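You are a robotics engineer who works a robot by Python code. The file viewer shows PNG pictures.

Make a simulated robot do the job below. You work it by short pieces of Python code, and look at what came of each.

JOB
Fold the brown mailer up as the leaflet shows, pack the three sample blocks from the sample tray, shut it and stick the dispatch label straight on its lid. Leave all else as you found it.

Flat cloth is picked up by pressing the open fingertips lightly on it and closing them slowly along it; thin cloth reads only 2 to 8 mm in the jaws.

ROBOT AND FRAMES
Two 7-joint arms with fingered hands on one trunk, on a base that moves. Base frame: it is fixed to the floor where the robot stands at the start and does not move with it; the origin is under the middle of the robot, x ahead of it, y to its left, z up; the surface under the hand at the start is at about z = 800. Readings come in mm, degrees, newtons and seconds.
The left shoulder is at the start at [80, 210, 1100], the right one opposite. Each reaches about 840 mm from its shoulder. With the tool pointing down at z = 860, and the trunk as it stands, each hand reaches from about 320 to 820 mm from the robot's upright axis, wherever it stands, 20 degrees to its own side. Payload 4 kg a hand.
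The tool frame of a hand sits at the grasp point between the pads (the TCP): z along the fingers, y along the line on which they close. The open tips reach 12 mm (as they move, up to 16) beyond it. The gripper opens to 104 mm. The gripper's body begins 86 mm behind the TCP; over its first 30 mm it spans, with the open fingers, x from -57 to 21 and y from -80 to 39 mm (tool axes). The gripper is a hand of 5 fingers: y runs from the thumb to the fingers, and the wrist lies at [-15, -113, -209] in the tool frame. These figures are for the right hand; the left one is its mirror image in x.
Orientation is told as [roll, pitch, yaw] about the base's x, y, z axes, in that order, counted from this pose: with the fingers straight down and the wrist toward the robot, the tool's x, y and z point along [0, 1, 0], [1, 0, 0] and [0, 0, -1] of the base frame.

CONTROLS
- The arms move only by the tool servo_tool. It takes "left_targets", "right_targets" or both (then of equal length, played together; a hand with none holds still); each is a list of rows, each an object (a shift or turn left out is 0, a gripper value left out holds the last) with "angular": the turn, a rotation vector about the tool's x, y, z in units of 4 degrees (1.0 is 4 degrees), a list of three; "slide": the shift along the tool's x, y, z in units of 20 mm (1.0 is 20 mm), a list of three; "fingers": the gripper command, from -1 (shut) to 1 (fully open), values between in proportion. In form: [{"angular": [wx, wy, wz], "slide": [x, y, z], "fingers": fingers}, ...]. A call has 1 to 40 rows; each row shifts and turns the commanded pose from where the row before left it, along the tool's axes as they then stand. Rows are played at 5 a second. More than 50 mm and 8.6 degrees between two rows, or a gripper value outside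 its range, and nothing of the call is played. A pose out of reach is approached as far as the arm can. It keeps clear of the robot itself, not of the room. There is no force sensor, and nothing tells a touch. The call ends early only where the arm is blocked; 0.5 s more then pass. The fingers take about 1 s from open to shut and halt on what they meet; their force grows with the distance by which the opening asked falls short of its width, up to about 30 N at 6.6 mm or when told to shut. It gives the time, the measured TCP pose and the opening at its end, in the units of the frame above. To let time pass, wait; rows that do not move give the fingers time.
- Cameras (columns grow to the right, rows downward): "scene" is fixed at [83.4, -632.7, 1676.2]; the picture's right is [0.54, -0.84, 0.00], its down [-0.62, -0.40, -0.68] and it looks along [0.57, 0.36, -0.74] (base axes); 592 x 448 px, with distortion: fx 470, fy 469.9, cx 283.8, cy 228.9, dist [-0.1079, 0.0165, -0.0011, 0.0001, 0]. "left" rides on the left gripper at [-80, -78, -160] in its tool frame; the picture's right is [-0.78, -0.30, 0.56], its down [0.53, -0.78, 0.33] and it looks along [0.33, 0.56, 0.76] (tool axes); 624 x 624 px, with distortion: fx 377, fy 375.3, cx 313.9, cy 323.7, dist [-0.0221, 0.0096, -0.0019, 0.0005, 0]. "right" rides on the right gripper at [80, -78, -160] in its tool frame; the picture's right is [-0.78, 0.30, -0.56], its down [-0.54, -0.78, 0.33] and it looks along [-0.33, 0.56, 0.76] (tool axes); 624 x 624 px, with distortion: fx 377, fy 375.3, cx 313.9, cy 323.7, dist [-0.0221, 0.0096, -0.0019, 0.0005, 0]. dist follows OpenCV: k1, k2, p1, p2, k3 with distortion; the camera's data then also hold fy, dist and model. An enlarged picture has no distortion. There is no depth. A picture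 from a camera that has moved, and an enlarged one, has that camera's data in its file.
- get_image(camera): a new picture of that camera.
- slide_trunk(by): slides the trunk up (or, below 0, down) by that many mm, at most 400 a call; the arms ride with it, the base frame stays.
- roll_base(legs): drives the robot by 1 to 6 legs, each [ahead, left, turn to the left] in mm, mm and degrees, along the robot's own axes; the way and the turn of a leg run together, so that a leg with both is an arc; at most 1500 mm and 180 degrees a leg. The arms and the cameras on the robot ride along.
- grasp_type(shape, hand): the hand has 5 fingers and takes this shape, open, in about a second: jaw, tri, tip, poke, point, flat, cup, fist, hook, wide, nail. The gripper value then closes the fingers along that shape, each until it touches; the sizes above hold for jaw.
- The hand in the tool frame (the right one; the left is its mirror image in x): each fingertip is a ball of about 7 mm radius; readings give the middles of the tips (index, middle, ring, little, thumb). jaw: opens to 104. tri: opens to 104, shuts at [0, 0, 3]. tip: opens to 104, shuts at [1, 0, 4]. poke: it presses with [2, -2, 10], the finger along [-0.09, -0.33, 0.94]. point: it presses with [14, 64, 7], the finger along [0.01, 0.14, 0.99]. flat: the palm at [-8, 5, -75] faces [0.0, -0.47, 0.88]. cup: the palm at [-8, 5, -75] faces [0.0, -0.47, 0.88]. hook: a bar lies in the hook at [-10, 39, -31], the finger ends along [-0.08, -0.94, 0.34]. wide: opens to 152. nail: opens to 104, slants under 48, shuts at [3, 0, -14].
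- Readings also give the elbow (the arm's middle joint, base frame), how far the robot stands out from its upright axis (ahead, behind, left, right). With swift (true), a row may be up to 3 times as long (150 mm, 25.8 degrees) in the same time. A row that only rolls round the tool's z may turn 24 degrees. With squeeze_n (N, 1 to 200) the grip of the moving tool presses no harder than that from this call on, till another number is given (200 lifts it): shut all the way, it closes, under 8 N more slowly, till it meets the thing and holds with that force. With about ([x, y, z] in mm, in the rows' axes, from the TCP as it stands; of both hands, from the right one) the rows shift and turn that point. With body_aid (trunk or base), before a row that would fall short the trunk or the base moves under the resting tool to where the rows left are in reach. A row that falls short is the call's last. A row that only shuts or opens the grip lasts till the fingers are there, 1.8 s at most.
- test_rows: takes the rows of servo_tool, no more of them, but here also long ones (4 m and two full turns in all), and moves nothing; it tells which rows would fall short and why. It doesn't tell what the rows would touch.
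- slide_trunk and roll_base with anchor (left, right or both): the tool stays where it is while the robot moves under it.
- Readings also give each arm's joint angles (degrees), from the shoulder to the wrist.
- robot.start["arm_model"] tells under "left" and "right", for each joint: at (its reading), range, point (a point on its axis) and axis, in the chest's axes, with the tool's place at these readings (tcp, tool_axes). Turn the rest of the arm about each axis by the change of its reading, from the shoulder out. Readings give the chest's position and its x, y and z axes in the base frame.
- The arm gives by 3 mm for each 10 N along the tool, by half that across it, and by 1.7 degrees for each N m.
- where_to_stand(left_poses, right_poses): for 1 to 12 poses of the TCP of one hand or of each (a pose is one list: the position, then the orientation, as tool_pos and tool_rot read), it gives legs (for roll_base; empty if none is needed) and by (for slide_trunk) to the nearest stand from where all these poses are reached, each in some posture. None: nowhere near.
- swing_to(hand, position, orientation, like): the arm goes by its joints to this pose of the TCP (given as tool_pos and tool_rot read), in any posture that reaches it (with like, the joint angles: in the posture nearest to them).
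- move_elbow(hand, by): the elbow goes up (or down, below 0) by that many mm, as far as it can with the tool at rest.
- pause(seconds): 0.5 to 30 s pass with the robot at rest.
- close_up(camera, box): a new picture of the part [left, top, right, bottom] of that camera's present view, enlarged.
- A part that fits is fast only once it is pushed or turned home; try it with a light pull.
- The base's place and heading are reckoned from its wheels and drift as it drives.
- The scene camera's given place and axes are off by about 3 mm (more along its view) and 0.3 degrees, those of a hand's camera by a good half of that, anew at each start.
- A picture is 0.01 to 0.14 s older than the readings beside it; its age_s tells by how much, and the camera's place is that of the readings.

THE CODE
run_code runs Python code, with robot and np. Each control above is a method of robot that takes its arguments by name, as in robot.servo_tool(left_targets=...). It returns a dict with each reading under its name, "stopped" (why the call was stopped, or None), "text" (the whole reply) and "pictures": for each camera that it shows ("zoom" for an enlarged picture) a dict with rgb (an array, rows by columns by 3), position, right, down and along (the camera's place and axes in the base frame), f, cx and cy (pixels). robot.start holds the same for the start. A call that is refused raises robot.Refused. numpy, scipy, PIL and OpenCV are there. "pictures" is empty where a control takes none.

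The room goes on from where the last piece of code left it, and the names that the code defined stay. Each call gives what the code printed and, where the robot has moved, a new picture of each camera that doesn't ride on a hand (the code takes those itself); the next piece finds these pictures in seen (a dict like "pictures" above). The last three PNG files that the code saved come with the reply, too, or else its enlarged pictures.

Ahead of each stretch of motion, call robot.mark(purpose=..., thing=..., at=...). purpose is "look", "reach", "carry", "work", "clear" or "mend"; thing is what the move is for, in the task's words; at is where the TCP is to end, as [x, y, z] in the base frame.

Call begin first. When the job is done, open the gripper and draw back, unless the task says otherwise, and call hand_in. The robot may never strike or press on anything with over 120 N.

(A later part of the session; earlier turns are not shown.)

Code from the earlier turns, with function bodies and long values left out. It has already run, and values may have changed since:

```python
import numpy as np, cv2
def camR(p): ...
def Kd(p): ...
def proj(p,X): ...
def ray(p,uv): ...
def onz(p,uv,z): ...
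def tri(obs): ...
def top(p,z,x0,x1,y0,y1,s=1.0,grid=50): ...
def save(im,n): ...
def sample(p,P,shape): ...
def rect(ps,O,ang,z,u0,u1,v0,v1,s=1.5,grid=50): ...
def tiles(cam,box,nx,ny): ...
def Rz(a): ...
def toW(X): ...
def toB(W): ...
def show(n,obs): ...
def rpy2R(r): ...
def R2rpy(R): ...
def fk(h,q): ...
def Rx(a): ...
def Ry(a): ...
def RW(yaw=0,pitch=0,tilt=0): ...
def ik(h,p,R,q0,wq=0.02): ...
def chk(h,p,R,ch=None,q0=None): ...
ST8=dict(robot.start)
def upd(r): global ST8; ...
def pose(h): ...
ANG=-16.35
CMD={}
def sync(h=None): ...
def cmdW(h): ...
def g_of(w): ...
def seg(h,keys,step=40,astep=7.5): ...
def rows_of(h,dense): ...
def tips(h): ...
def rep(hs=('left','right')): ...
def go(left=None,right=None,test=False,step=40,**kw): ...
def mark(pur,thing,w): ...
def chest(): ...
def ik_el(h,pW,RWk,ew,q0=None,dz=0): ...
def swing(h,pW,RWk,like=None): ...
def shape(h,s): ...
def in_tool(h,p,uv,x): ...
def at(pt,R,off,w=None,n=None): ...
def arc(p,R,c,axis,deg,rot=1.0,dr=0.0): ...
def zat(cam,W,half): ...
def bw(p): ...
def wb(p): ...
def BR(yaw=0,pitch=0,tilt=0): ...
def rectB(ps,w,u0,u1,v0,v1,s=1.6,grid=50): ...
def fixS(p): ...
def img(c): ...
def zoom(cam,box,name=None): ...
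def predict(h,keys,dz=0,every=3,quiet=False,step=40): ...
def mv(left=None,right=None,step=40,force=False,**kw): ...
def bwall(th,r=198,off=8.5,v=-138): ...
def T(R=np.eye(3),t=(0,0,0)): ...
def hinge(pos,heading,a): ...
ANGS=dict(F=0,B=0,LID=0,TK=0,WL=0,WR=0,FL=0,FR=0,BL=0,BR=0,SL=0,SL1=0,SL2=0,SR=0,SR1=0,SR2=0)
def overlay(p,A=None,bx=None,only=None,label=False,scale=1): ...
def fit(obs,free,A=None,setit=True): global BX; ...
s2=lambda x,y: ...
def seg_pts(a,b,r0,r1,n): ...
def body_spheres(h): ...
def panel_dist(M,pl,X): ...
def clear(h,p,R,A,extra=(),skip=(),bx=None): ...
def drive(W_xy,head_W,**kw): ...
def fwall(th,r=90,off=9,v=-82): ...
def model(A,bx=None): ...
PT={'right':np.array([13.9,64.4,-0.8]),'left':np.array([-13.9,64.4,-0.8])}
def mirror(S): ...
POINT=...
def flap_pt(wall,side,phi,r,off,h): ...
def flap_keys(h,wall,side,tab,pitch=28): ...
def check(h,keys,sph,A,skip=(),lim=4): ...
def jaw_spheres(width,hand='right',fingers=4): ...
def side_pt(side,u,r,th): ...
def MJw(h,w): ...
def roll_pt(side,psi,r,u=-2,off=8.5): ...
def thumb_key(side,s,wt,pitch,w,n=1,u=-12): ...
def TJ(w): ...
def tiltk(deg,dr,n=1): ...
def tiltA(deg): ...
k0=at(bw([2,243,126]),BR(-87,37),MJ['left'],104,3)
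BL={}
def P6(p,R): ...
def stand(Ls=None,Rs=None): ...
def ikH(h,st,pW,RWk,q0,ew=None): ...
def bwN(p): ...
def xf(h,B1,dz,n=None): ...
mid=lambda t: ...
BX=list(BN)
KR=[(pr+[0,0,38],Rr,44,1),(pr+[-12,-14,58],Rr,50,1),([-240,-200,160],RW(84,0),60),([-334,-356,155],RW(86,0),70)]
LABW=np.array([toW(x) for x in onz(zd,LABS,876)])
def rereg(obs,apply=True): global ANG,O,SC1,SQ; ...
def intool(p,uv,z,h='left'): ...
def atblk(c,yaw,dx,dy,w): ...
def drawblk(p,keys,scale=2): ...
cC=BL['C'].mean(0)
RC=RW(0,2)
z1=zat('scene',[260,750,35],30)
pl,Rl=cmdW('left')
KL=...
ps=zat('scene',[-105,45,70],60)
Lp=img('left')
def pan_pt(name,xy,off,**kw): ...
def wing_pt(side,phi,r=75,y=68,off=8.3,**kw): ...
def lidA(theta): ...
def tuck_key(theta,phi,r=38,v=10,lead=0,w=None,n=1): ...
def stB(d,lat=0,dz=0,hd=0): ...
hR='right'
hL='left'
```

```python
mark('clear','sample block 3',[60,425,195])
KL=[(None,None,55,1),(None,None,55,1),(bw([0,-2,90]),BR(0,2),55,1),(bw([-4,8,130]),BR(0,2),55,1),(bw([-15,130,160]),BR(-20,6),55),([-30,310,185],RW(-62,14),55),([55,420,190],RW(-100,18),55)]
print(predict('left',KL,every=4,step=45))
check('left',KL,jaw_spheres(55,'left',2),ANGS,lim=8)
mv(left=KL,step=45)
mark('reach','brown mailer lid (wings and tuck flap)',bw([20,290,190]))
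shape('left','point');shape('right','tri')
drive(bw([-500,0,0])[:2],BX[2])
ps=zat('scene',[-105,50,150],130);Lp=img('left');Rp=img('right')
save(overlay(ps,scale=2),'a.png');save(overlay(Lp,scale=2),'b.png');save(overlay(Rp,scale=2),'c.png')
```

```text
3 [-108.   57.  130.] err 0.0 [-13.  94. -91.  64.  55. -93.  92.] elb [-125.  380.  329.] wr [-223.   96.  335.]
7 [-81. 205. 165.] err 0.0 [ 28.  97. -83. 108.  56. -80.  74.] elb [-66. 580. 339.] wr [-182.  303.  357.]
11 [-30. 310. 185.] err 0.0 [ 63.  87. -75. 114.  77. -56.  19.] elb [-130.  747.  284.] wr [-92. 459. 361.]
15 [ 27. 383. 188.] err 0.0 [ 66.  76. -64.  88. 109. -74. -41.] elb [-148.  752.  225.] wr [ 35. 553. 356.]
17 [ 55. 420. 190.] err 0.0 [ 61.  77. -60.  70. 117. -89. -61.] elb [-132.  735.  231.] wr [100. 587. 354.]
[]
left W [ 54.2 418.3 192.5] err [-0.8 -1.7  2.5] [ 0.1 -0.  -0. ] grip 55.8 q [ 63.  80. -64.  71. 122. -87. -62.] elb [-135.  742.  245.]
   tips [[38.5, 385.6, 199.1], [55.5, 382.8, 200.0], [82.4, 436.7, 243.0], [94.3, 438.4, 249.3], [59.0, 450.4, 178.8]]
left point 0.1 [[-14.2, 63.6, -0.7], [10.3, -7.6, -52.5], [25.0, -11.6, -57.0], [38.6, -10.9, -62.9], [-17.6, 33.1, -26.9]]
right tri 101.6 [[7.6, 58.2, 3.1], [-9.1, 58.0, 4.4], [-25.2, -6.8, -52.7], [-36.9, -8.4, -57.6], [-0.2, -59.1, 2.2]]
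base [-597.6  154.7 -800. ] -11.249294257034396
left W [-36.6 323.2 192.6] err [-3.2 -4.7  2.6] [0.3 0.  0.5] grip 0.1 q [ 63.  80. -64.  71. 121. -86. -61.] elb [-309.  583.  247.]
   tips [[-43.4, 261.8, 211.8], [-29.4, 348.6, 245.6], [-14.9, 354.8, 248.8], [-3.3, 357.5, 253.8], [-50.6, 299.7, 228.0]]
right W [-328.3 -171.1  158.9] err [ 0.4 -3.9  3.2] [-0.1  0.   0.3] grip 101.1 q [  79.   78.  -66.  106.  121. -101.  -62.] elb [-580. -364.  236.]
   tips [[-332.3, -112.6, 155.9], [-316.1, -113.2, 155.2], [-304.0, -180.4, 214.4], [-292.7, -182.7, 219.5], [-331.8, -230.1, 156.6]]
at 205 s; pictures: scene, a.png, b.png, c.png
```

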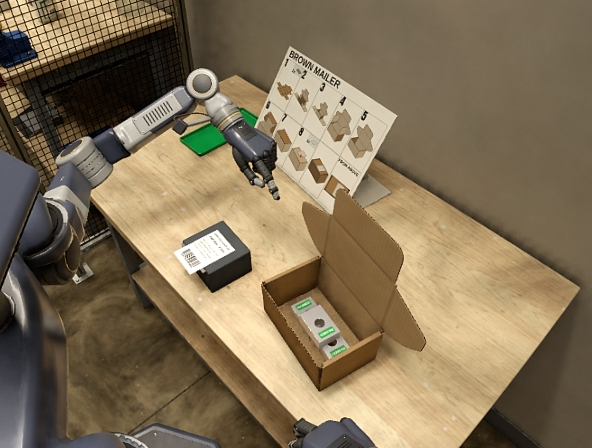

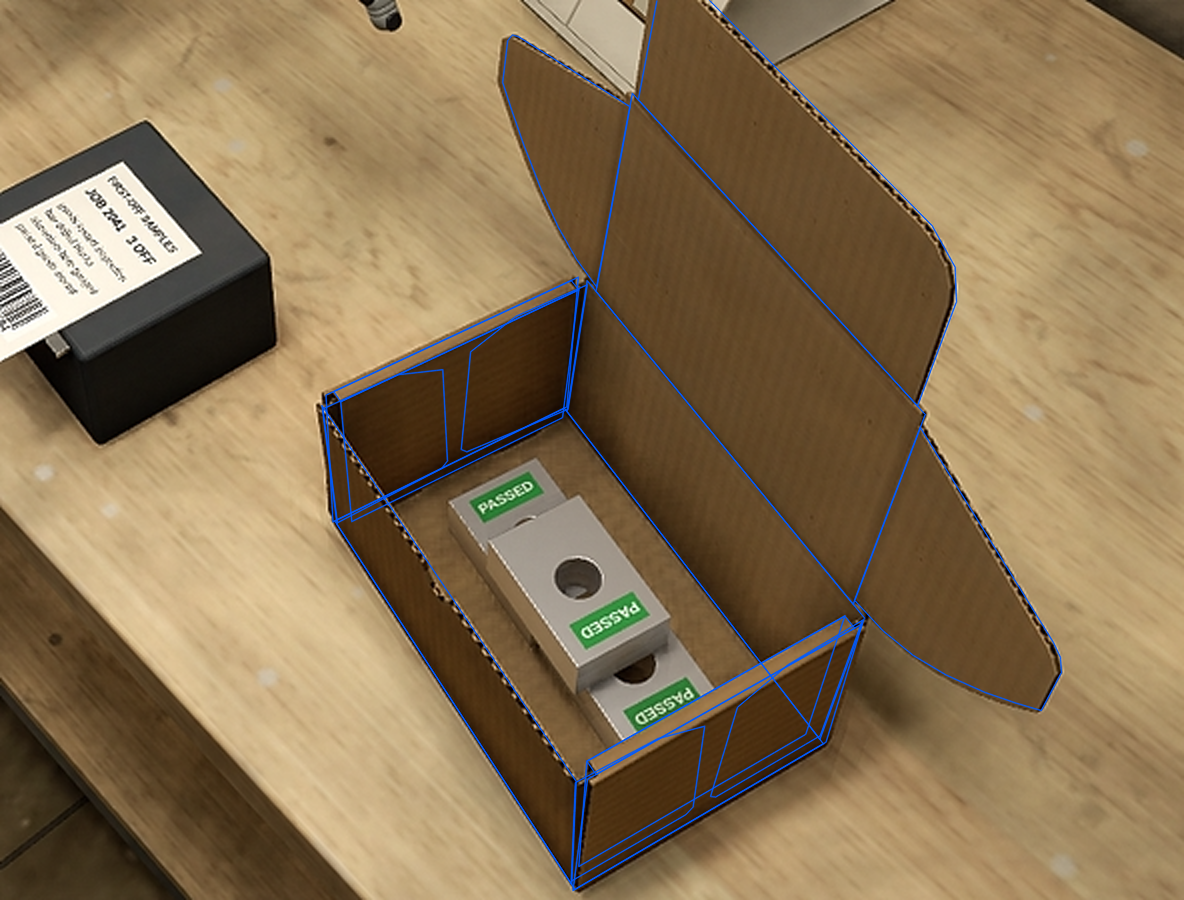

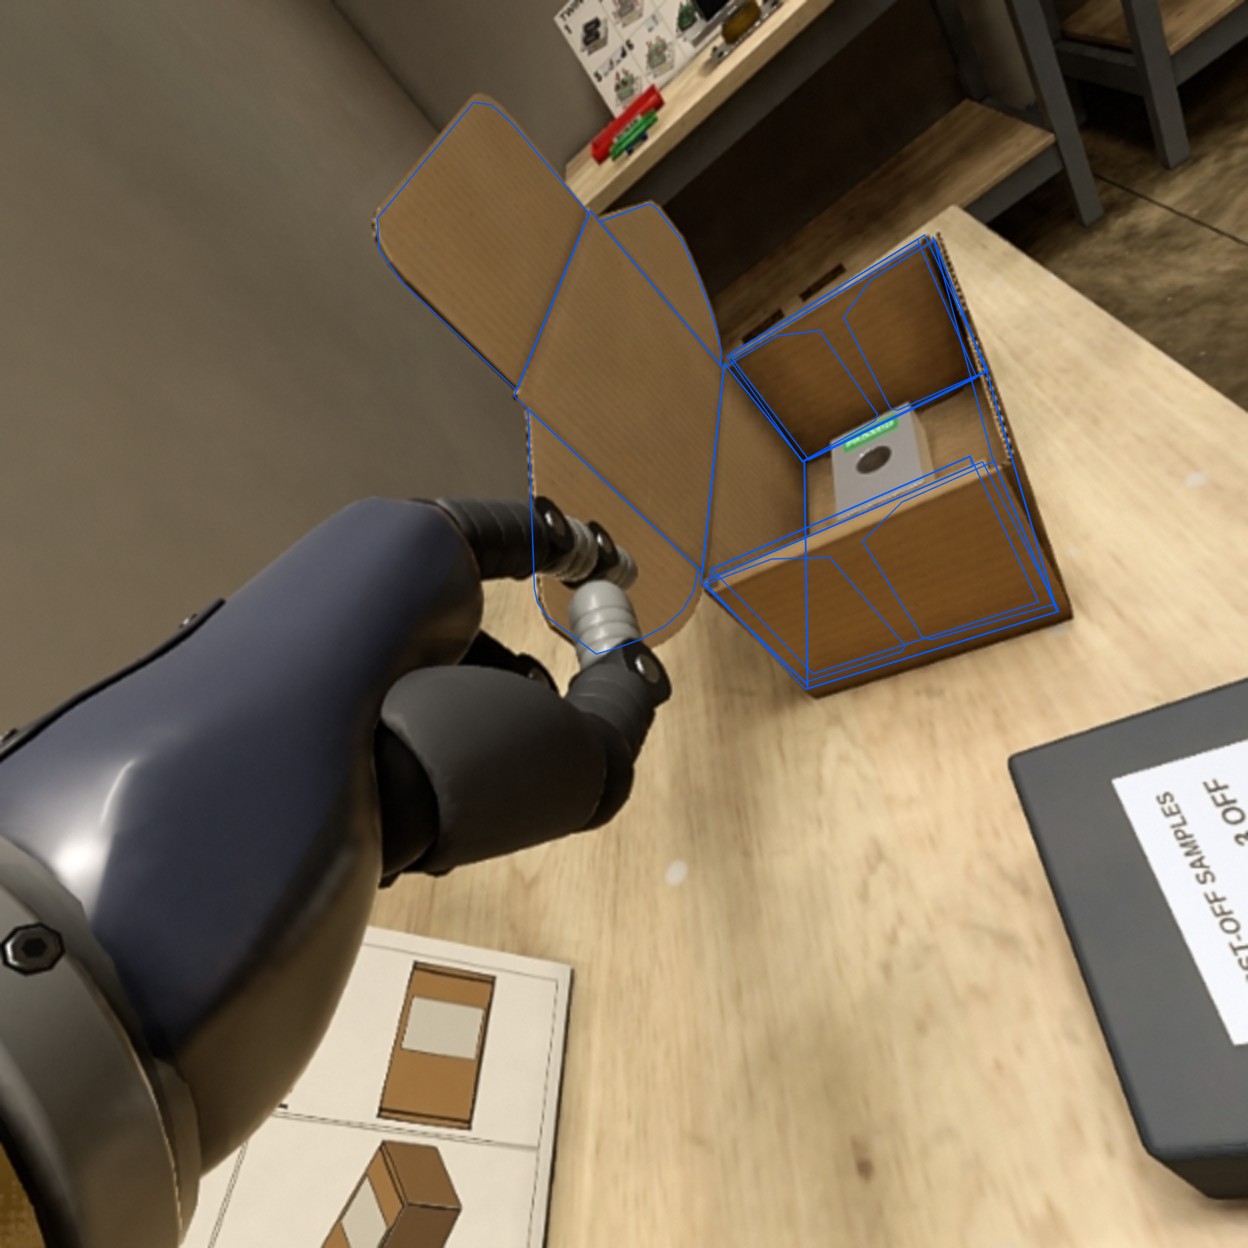

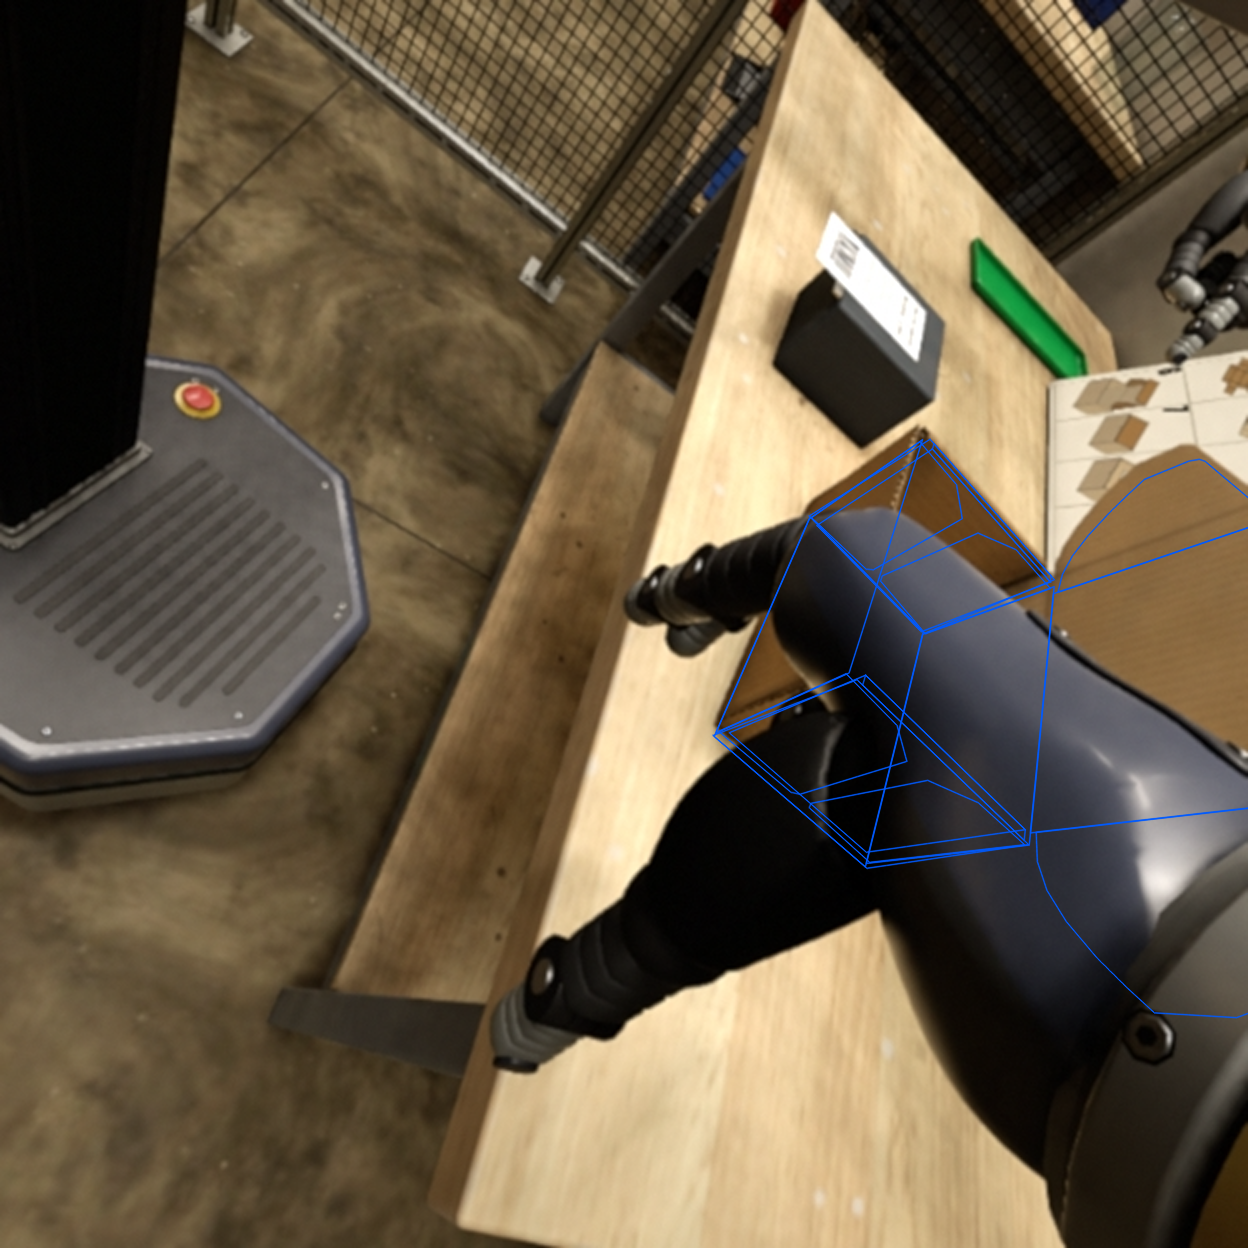

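```python
m=model(ANGS)
def outer(n,i,d): return m[n][1][i]+Rz(BX[2])@np.array(d,float)
obs=[(Lp,s2(1071,617),outer('base',3,[-1,1.5,0])),(Lp,s2(817,695),outer('base',2,[1,1.5,0])),(Lp,s2(940,236),m['F'][1][2]),(Lp,s2(1013,462),m['F'][1][1]),(Lp,s2(1112,779),LABW[2]),(Lp,s2(1208,1044),LABW[1]),(Lp,s2(514,397),m['LID'][1][2]),
 (Rp,s2(834,212),LABW[0]),(Rp,s2(816,256),LABW[3]),(Rp,s2(919,360),LABW[2]),(Rp,s2(922,429),m['F'][1][1])]
rereg(obs[:7],False);rereg(obs[7:],False);rereg(obs)
for h,e in (('left',[-.8,-1.7,2.5]),('right',[0,-.1,3.2])):
    sync(h);CMD[h]=(CMD[h][0]-Rz(ANG)@np.array(e),CMD[h][1])
rep()
print(POINT[:3],len(POINT))
PSP={'right':POINT,'left':mirror(POINT)}
kp=tuck_key(94,0,r=38,v=-5,lead=8,w=44)
zt_=kp[1][:,2]
KR=[(bw([-130,-190,230]),BR(68,6),80),(bw([-30,-80,315]),BR(28,6),60),(bw([45,-20,340]),BR(4,5),50),(kp[0]-zt_*62+Rz(BX[2])@[2,0,0],kp[1],46,1),(kp[0],kp[1],40,2)]
print(predict('right',KR,every=3));check('right',KR,jaw_spheres(50,'right',2),ANGS,lim=6)
def wing_key(side,phi,yaw,pitch=20,off=8.3,r=75,n=1,**kw): return at(wing_pt(side,phi,r=r,off=off,**kw),BR(-side*yaw,pitch),PT['left' if side>0 else 'right'],None,n)
k0=wing_key(1,0,78,off=18)
KL=[at(bw([70,232,200]),BR(-82,19),PT['left']),at(bw([96,205,186]),BR(-80,20),PT['left']),k0]
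print(predict('left',KL,every=2));check('left',KL,PSP['left'],ANGS,lim=8)
WK=[(0,78),(15,78),(30,78),(45,78),(60,78),(75,77),(90,75),(103,72),(115,69),(126,66),(135,64)]
for phi,yw in WK:
    k=wing_key(1,phi,yw);print(phi,clear('left',k[0],k[1],dict(ANGS,WL=phi),PSP['left']))
```

```text
shift [-3.8   7.05 -0.1 ] res [2.  2.4 2.  2.4 3.2 3.1 2. ]
shift [ 2.18 13.11  0.98] res [1.  1.2 1.  0.7]
shift [-3.67  7.5  -0.04] res [2.3 2.5 1.9 2.3 2.8 3.5 2.  0.9 1.  2.9 2.3]
left W [-33.1 315.7 192.6] err [-0.8 -1.7  2.5] [0. 0. 0.] grip 0.1 q [ 63.  80. -64.  71. 121. -86. -61.] elb [-306.  575.  247.]
   tips [[-39.9, 254.3, 211.8], [-25.9, 341.1, 245.6], [-11.5, 347.3, 248.8], [0.1, 350.0, 253.8], [-47.2, 292.1, 228.0]]
right W [-324.5 -178.9  158.9] err [ 0.  -0.1  3.2] [0. 0. 0.] grip 101.1 q [  79.   78.  -66.  106.  121. -101.  -62.] elb [-576. -372.  236.]
   tips [[-328.5, -120.3, 155.9], [-312.3, -120.9, 155.2], [-300.2, -188.2, 214.4], [-288.9, -190.4, 219.5], [-327.9, -237.9, 156.6]]
Traceback (most recent call last):
  File "code133", line 9, in <module>
    print(POINT[:3],len(POINT))
          ~~~~~^^^^
KeyError: slice(None, 3, None)
at 205 s; pictures: none, as the robot has not moved
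```

```python
print(POINT.keys());PSP=POINT
kp=tuck_key(94,0,r=38,v=-5,lead=8,w=44)
zt_=kp[1][:,2]
KR=[(bw([-130,-190,230]),BR(68,6),80),(bw([-30,-80,315]),BR(28,6),60),(bw([45,-20,340]),BR(4,5),50),(kp[0]-zt_*62+Rz(BX[2])@[2,0,0],kp[1],46,1),(kp[0],kp[1],40,2)]
print(predict('right',KR,every=3));check('right',KR,jaw_spheres(50,'right',2),ANGS,lim=6)
def wing_key(side,phi,yaw,pitch=20,off=8.3,r=75,n=1,**kw): return at(wing_pt(side,phi,r=r,off=off,**kw),BR(-side*yaw,pitch),PT['left' if side>0 else 'right'],None,n)
k0=wing_key(1,0,78,off=18)
KL=[at(bw([70,232,200]),BR(-82,19),PT['left']),at(bw([96,205,186]),BR(-80,20),PT['left']),k0]
print(predict('left',KL,every=2));check('left',KL,PSP['left'],ANGS,lim=8)
WK=[(0,78),(15,78),(30,78),(45,78),(60,78),(75,77),(90,75),(103,72),(115,69),(126,66),(135,64)]
for phi,yw in WK:
    k=wing_key(1,phi,yw);print(phi,clear('left',k[0],k[1],dict(ANGS,WL=phi),PSP['left']))
```

```text
dict_keys(['right', 'left'])
2 [-292. -139.  200.] err 0.0 [ 77.  83. -62. 110. 122. -89. -40.] elb [-564. -376.  258.] wr [-326. -261.  402.]
5 [-251.  -97.  244.] err 0.0 [ 72.  93. -59. 113. 117. -75. -14.] elb [-539. -378.  311.] wr [-326. -210.  440.]
8 [-191.  -53.  287.] err 0.0 [ 61. 111. -62. 109. 108. -66.  17.] elb [-488. -354.  402.] wr [-300. -133.  483.]
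11 [-129.  -13.  321.] err 0.0 [ 44. 124. -70.  97.  98. -70.  44.] elb [-427. -296.  466.] wr [-258.  -52.  518.]
14 [-65.  20. 340.] err 0.0 [ 20. 124. -79.  78.  86. -84.  59.] elb [-353. -225.  469.] wr [-197.   22.  538.]
17 [-25.  27. 271.] err 0.0 [ 14. 116. -88.  75.  79. -80.  64.] elb [-321. -209.  437.] wr [-153.   38.  471.]
[]
1 [ 28. 322. 178.] err 0.0 [ 45.  85. -64.  38. 123. -99. -82.] elb [-238.  516.  269.] wr [ 54. 496. 339.]
3 [ 35. 259. 147.] err 0.0 [ 44.  80. -65.  47. 121. -87. -75.] elb [-237.  506.  242.] wr [ 49. 437. 305.]
[]
  near 8 [ 95. 235. 147.] [('WL', (6, [-12.0, 58.0, -33.0])), ('LID', (71, [-14.0, 64.0, -1.0]))]
0 [('WL', (-3, [-13.0, 61.0, -21.0])), ('LID', (69, [-14.0, 64.0, -1.0])), ('SL', (87, [-14.0, 64.0, -1.0]))]
15 [('WL', (0, [-13.0, 61.0, -21.0])), ('LID', (69, [-14.0, 64.0, -1.0])), ('SL', (86, [-14.0, 64.0, -1.0]))]
30 [('WL', (1, [-14.0, 64.0, -1.0])), ('LID', (69, [-14.0, 64.0, -1.0])), ('SL', (83, [-14.0, 64.0, -1.0]))]
45 [('WL', (2, [-14.0, 64.0, -1.0])), ('LID', (69, [-14.0, 64.0, -1.0])), ('SL', (77, [-14.0, 64.0, -1.0]))]
60 [('WL', (2, [-14.0, 64.0, -1.0])), ('LID', (68, [-14.0, 64.0, -1.0])), ('SL', (71, [-14.0, 64.0, -1.0]))]
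75 [('WL', (2, [-14.0, 64.0, -1.0])), ('SL', (65, [-14.0, 64.0, -1.0])), ('SL1', (65, [-14.0, 64.0, -1.0]))]
90 [('WL', (2, [-14.0, 64.0, -1.0])), ('SL', (63, [-14.0, 64.0, -1.0])), ('SL1', (63, [-14.0, 64.0, -1.0]))]
103 [('WL', (2, [-14.0, 64.0, -1.0])), ('SL1', (64, [-14.0, 64.0, -1.0])), ('SL2', (64, [-14.0, 64.0, -1.0]))]
115 [('WL', (2, [-14.0, 64.0, -1.0])), ('LID', (54, [44.0, 22.0, -52.0])), ('TK', (62, [44.0, 22.0, -52.0]))]
126 [('WL', (2, [-14.0, 64.0, -1.0])), ('LID', (44, [44.0, 22.0, -52.0])), ('TK', (53, [44.0, 22.0, -52.0]))]
135 [('WL', (1, [-14.0, 64.0, -1.0])), ('LID', (35, [44.0, 22.0, -52.0])), ('TK', (45, [44.0, 22.0, -52.0]))]
at 205 s; pictures: none, as the robot has not moved
```

```python
mark('reach','brown mailer lid (tuck flap, left wing)',kp[0])
KL=[at(bw([70,235,200]),BR(-82,19),PT['left'],None,5),at(bw([99,208,186]),BR(-80,20),PT['left'],None,3),wing_key(1,0,78,off=19,n=3)]
mv(left=KL,right=KR)
ps=zat('scene',[-20,110,220],110);Lp=img('left');Rp=img('right')
save(overlay(ps,scale=2),'a.png');save(overlay(Lp,scale=2),'b.png');save(overlay(Rp,scale=2),'c.png')
```

```text
left W [ 35.7 258.5 151.1] err [-0.4 -0.5  3.9] [-0.1 -0.3  0.1] grip 0.1 q [ 44.  80. -65.  48. 121. -87. -75.] elb [-240.  507.  245.]
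   tips [[22.2, 199.0, 172.8], [45.3, 285.1, 203.1], [60.3, 289.9, 206.2], [72.1, 291.6, 211.2], [19.0, 238.0, 187.3]]
right W [-24.5  28.1 282.5] err [ 0.4  1.3 11.8] [-0.7 -0.5  0. ] grip 38.5 q [ 11. 106. -73.  74.  64. -92.  60.] elb [-294. -205.  380.]
   tips [[4.2, 32.0, 281.7], [1.2, 13.8, 281.3], [-40.0, 6.5, 338.9], [-44.5, -3.5, 344.5], [-51.3, 33.2, 277.2]]
at 211 s; pictures: scene, a.png, b.png, c.png
```

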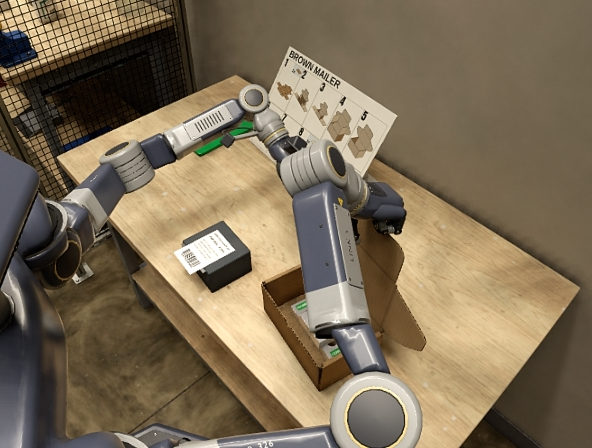

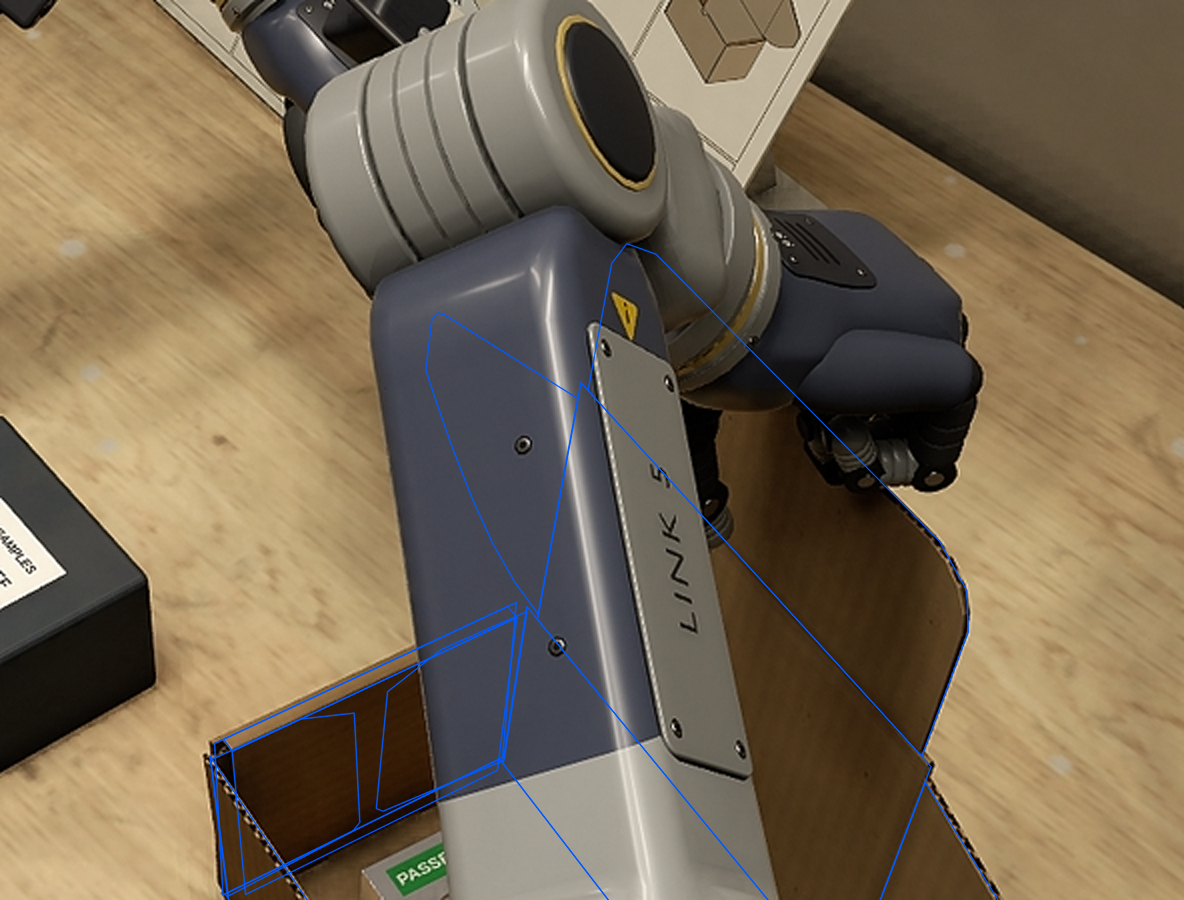

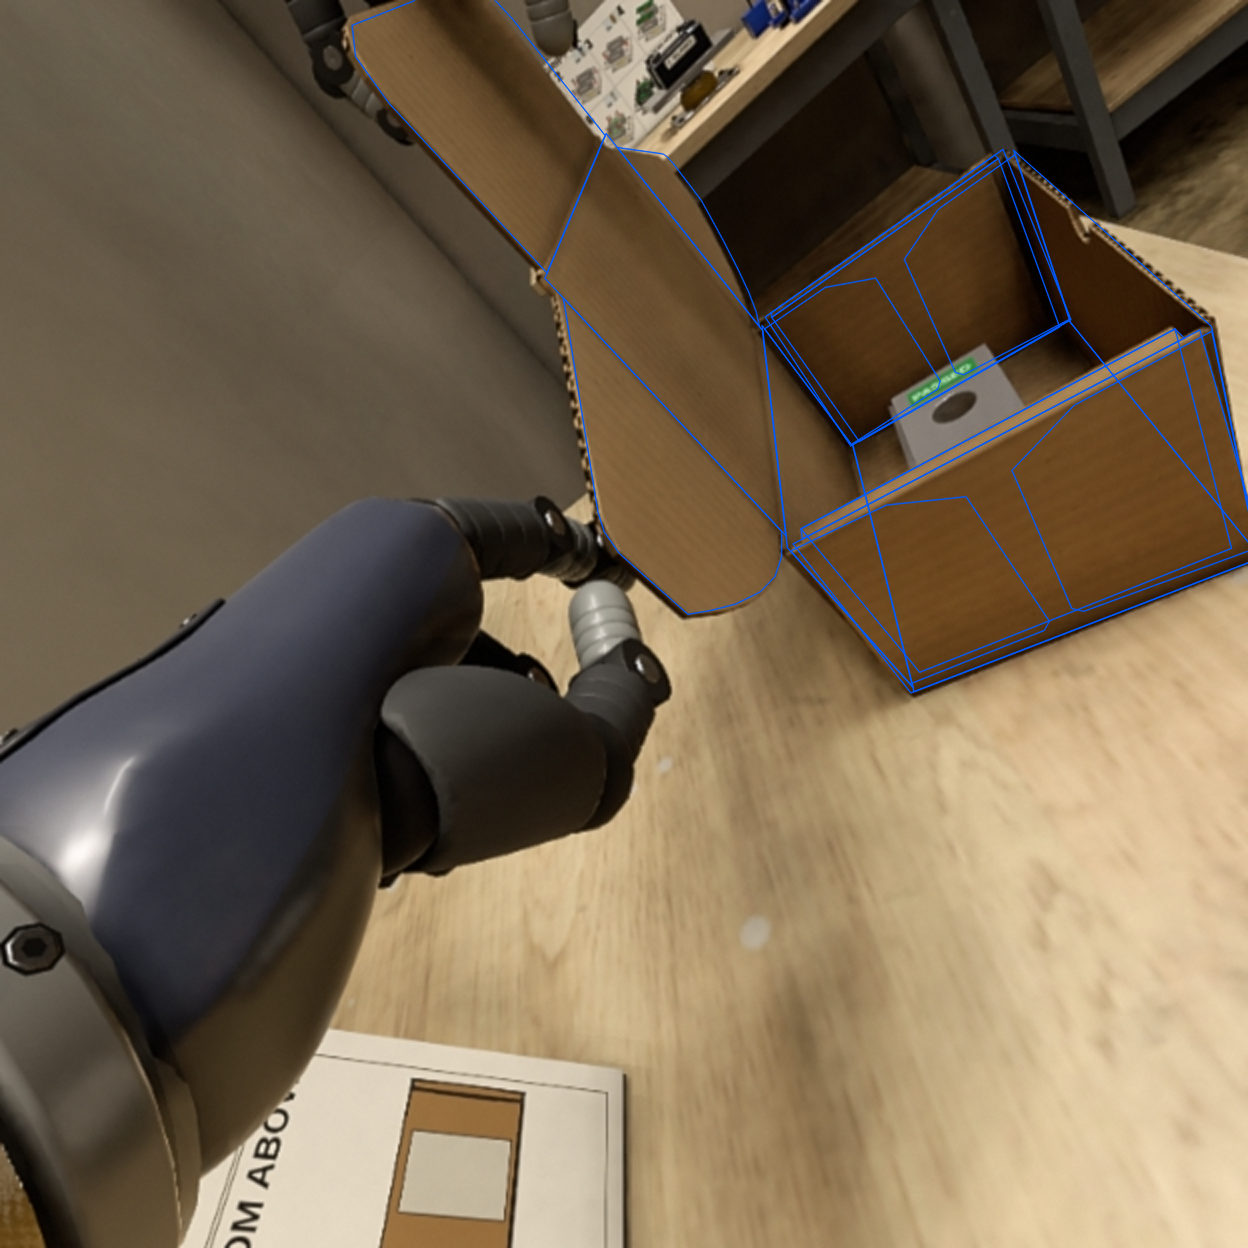

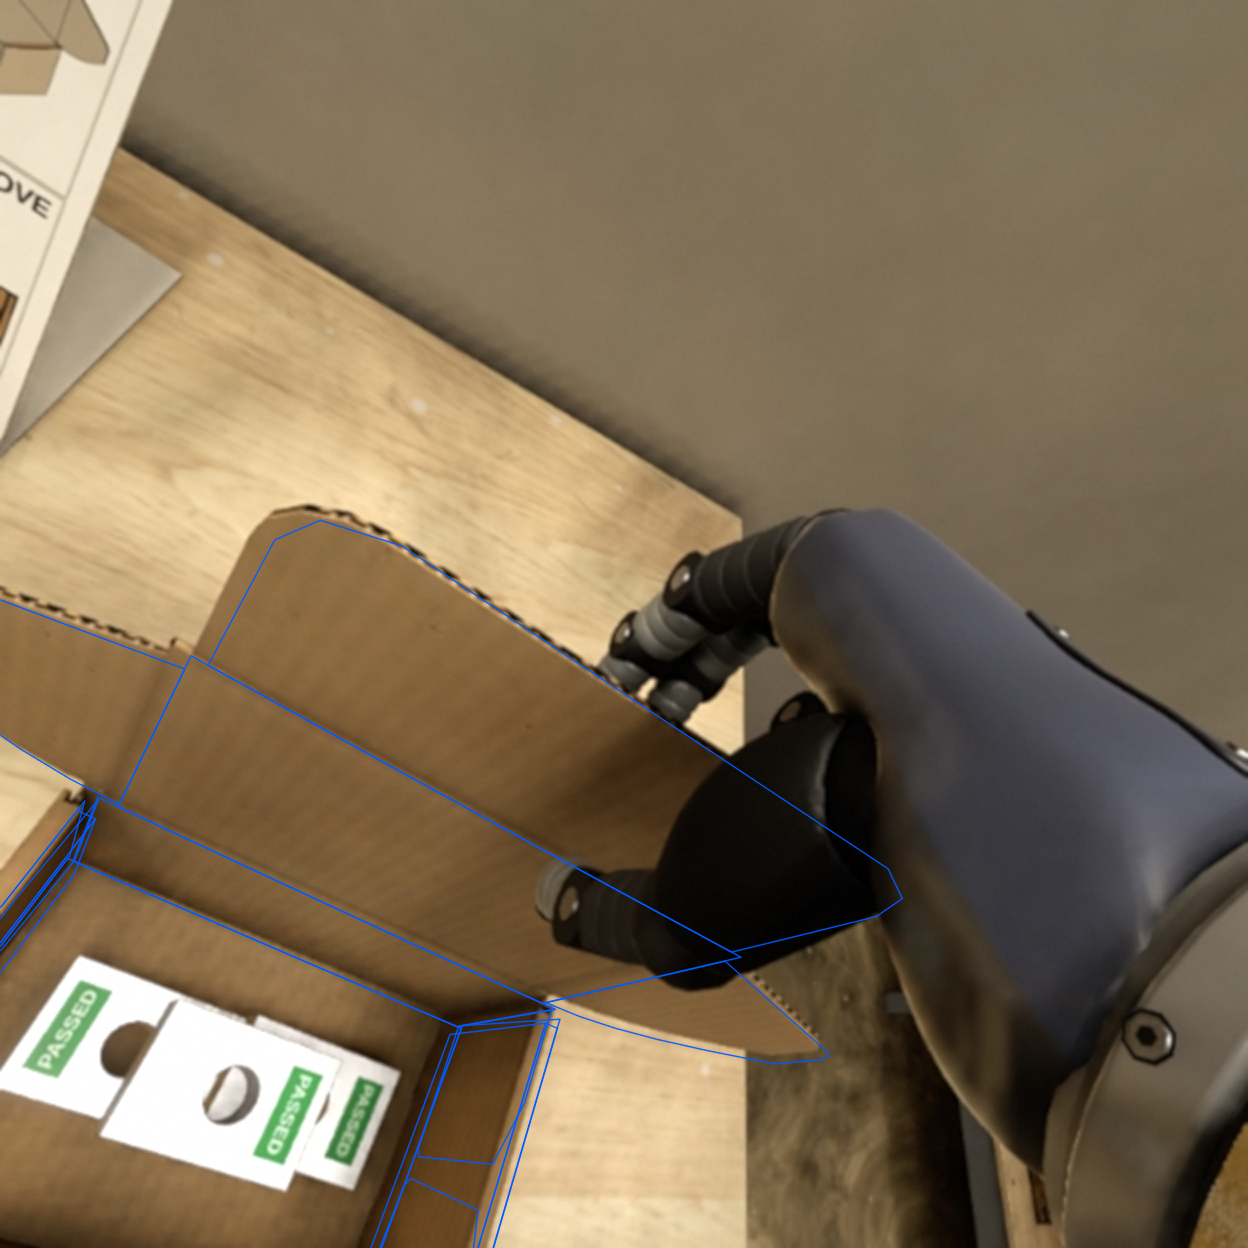

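```python
r=robot.get_image(camera='right');print(r['text'][:600]);print(chest()[0])
z1=zat('scene',[-25,10,310],28);save(overlay(z1,scale=2),'a.png')
z2=zoom('left',[130,0,330,200]);save(overlay(z2,scale=2),'b.png')
```

```text
taken
[-592.09934046  142.10188921  303.4       ]
at 211 s; pictures: a.png, b.png
```

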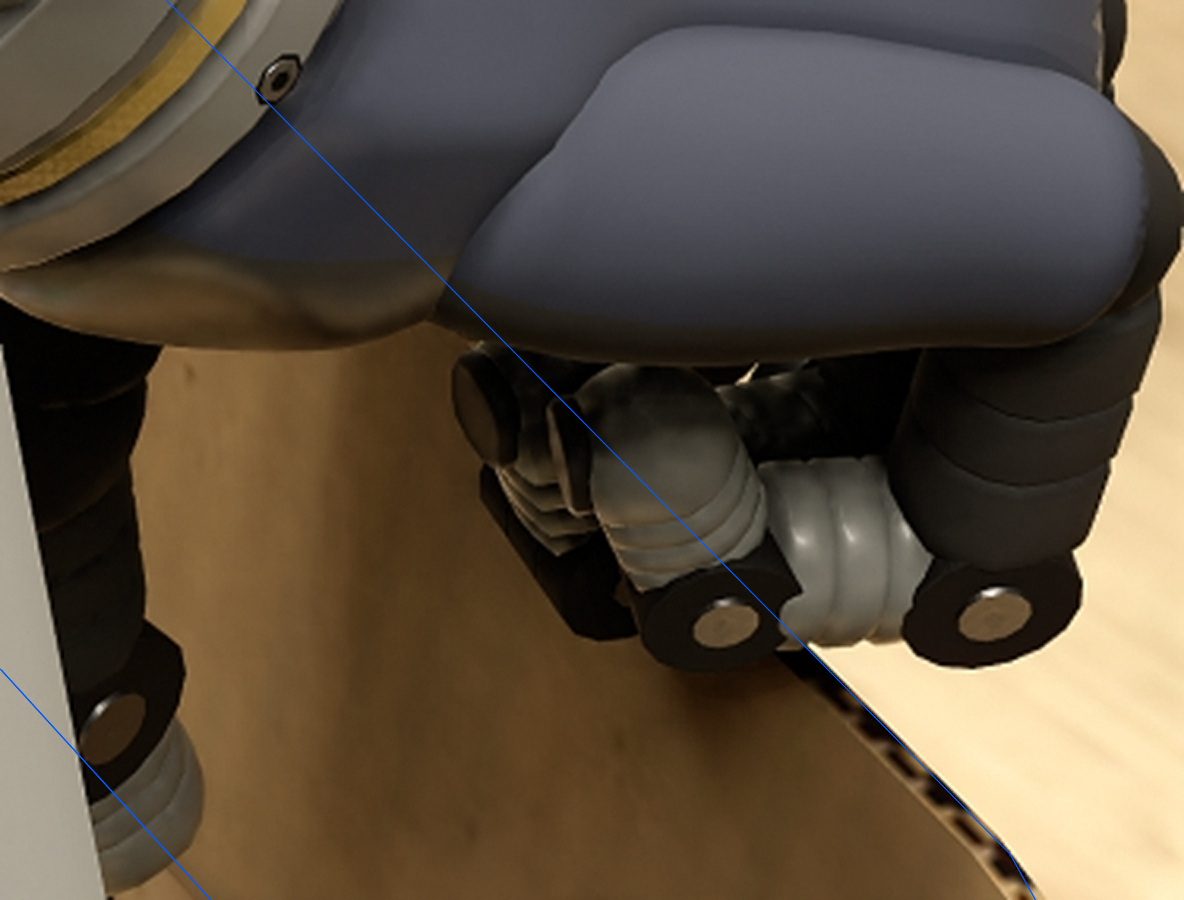

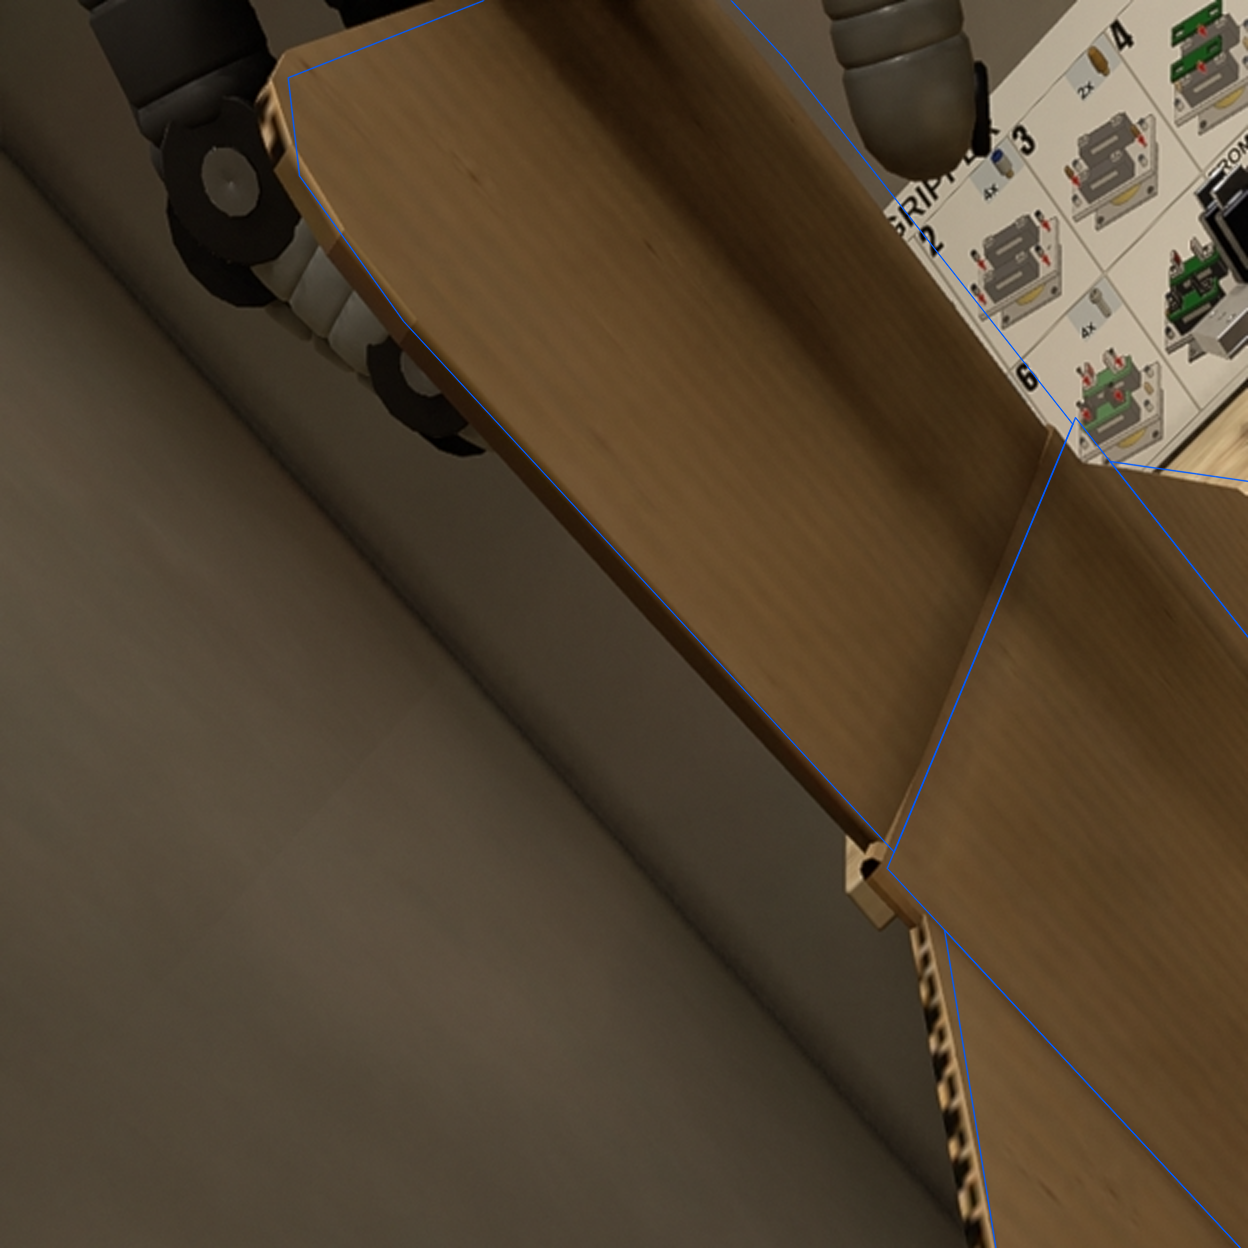

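```python
pr,Rr=cmdW('right')
mark('work','brown mailer lid (hold the tuck flap)',pr+[0,0,12])
mv(right=[(pr+[0,0,12],Rr,30,1),(None,None,0,1)],squeeze_n=22)
print(chest()[0])
KL=[wing_key(1,phi,yw) for phi,yw in WK]
print(predict('left',KL,every=3))
mark('work','brown mailer lid (fold the left wing in)',KL[-1][0])
mv(left=KL)
Lp=img('left');Rp=img('right');A_=dict(ANGS,WL=135)
save(overlay(Lp,A_,scale=2),'b.png');save(overlay(Rp,A_,scale=2),'c.png')
```

```text
right W [-25.7  28.1 287.7] err [-0.9  1.3  5. ] [-0.1  0.   0.1] grip 8.6 q [ 11. 107. -72.  74.  64. -93.  60.] elb [-297. -206.  384.]
   tips [[-13.9, 35.0, 286.6], [-17.2, 17.3, 285.9], [-40.8, 5.3, 349.8], [-44.6, -4.9, 355.2], [-28.1, 29.2, 287.7]]
[-590.51220591  142.38650106  303.        ]
2 [-13. 263. 151.] err 0.0 [ 53.  76. -66.  65. 120. -84. -68.] elb [-270.  542.  223.] wr [  0. 441. 309.]
5 [-62. 230. 153.] err 0.0 [ 58.  74. -68.  82. 118. -78. -58.] elb [-292.  557.  209.] wr [-51. 409. 311.]
8 [-82. 181. 154.] err 0.0 [ 59.  73. -71.  95. 110. -64. -42.] elb [-296.  559.  208.] wr [-96. 359. 311.]
10 [-80. 156. 153.] err 0.0 [ 57.  74. -74.  98. 104. -58. -32.] elb [-288.  555.  214.] wr [-110.  333.  310.]
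[]
left W [-81.4 155.5 154.9] err [-1.7 -0.8  2.3] [-0.   0.2  0.1] grip 0.1 q [ 58.  75. -74.  98. 104. -57. -32.] elb [-291.  555.  221.]
   tips [[-79.4, 95.7, 176.7], [-78.1, 183.7, 206.8], [-64.6, 192.0, 209.8], [-53.6, 196.5, 214.7], [-92.4, 131.7, 191.2]]
at 216 s; pictures: scene, b.png, c.png
```

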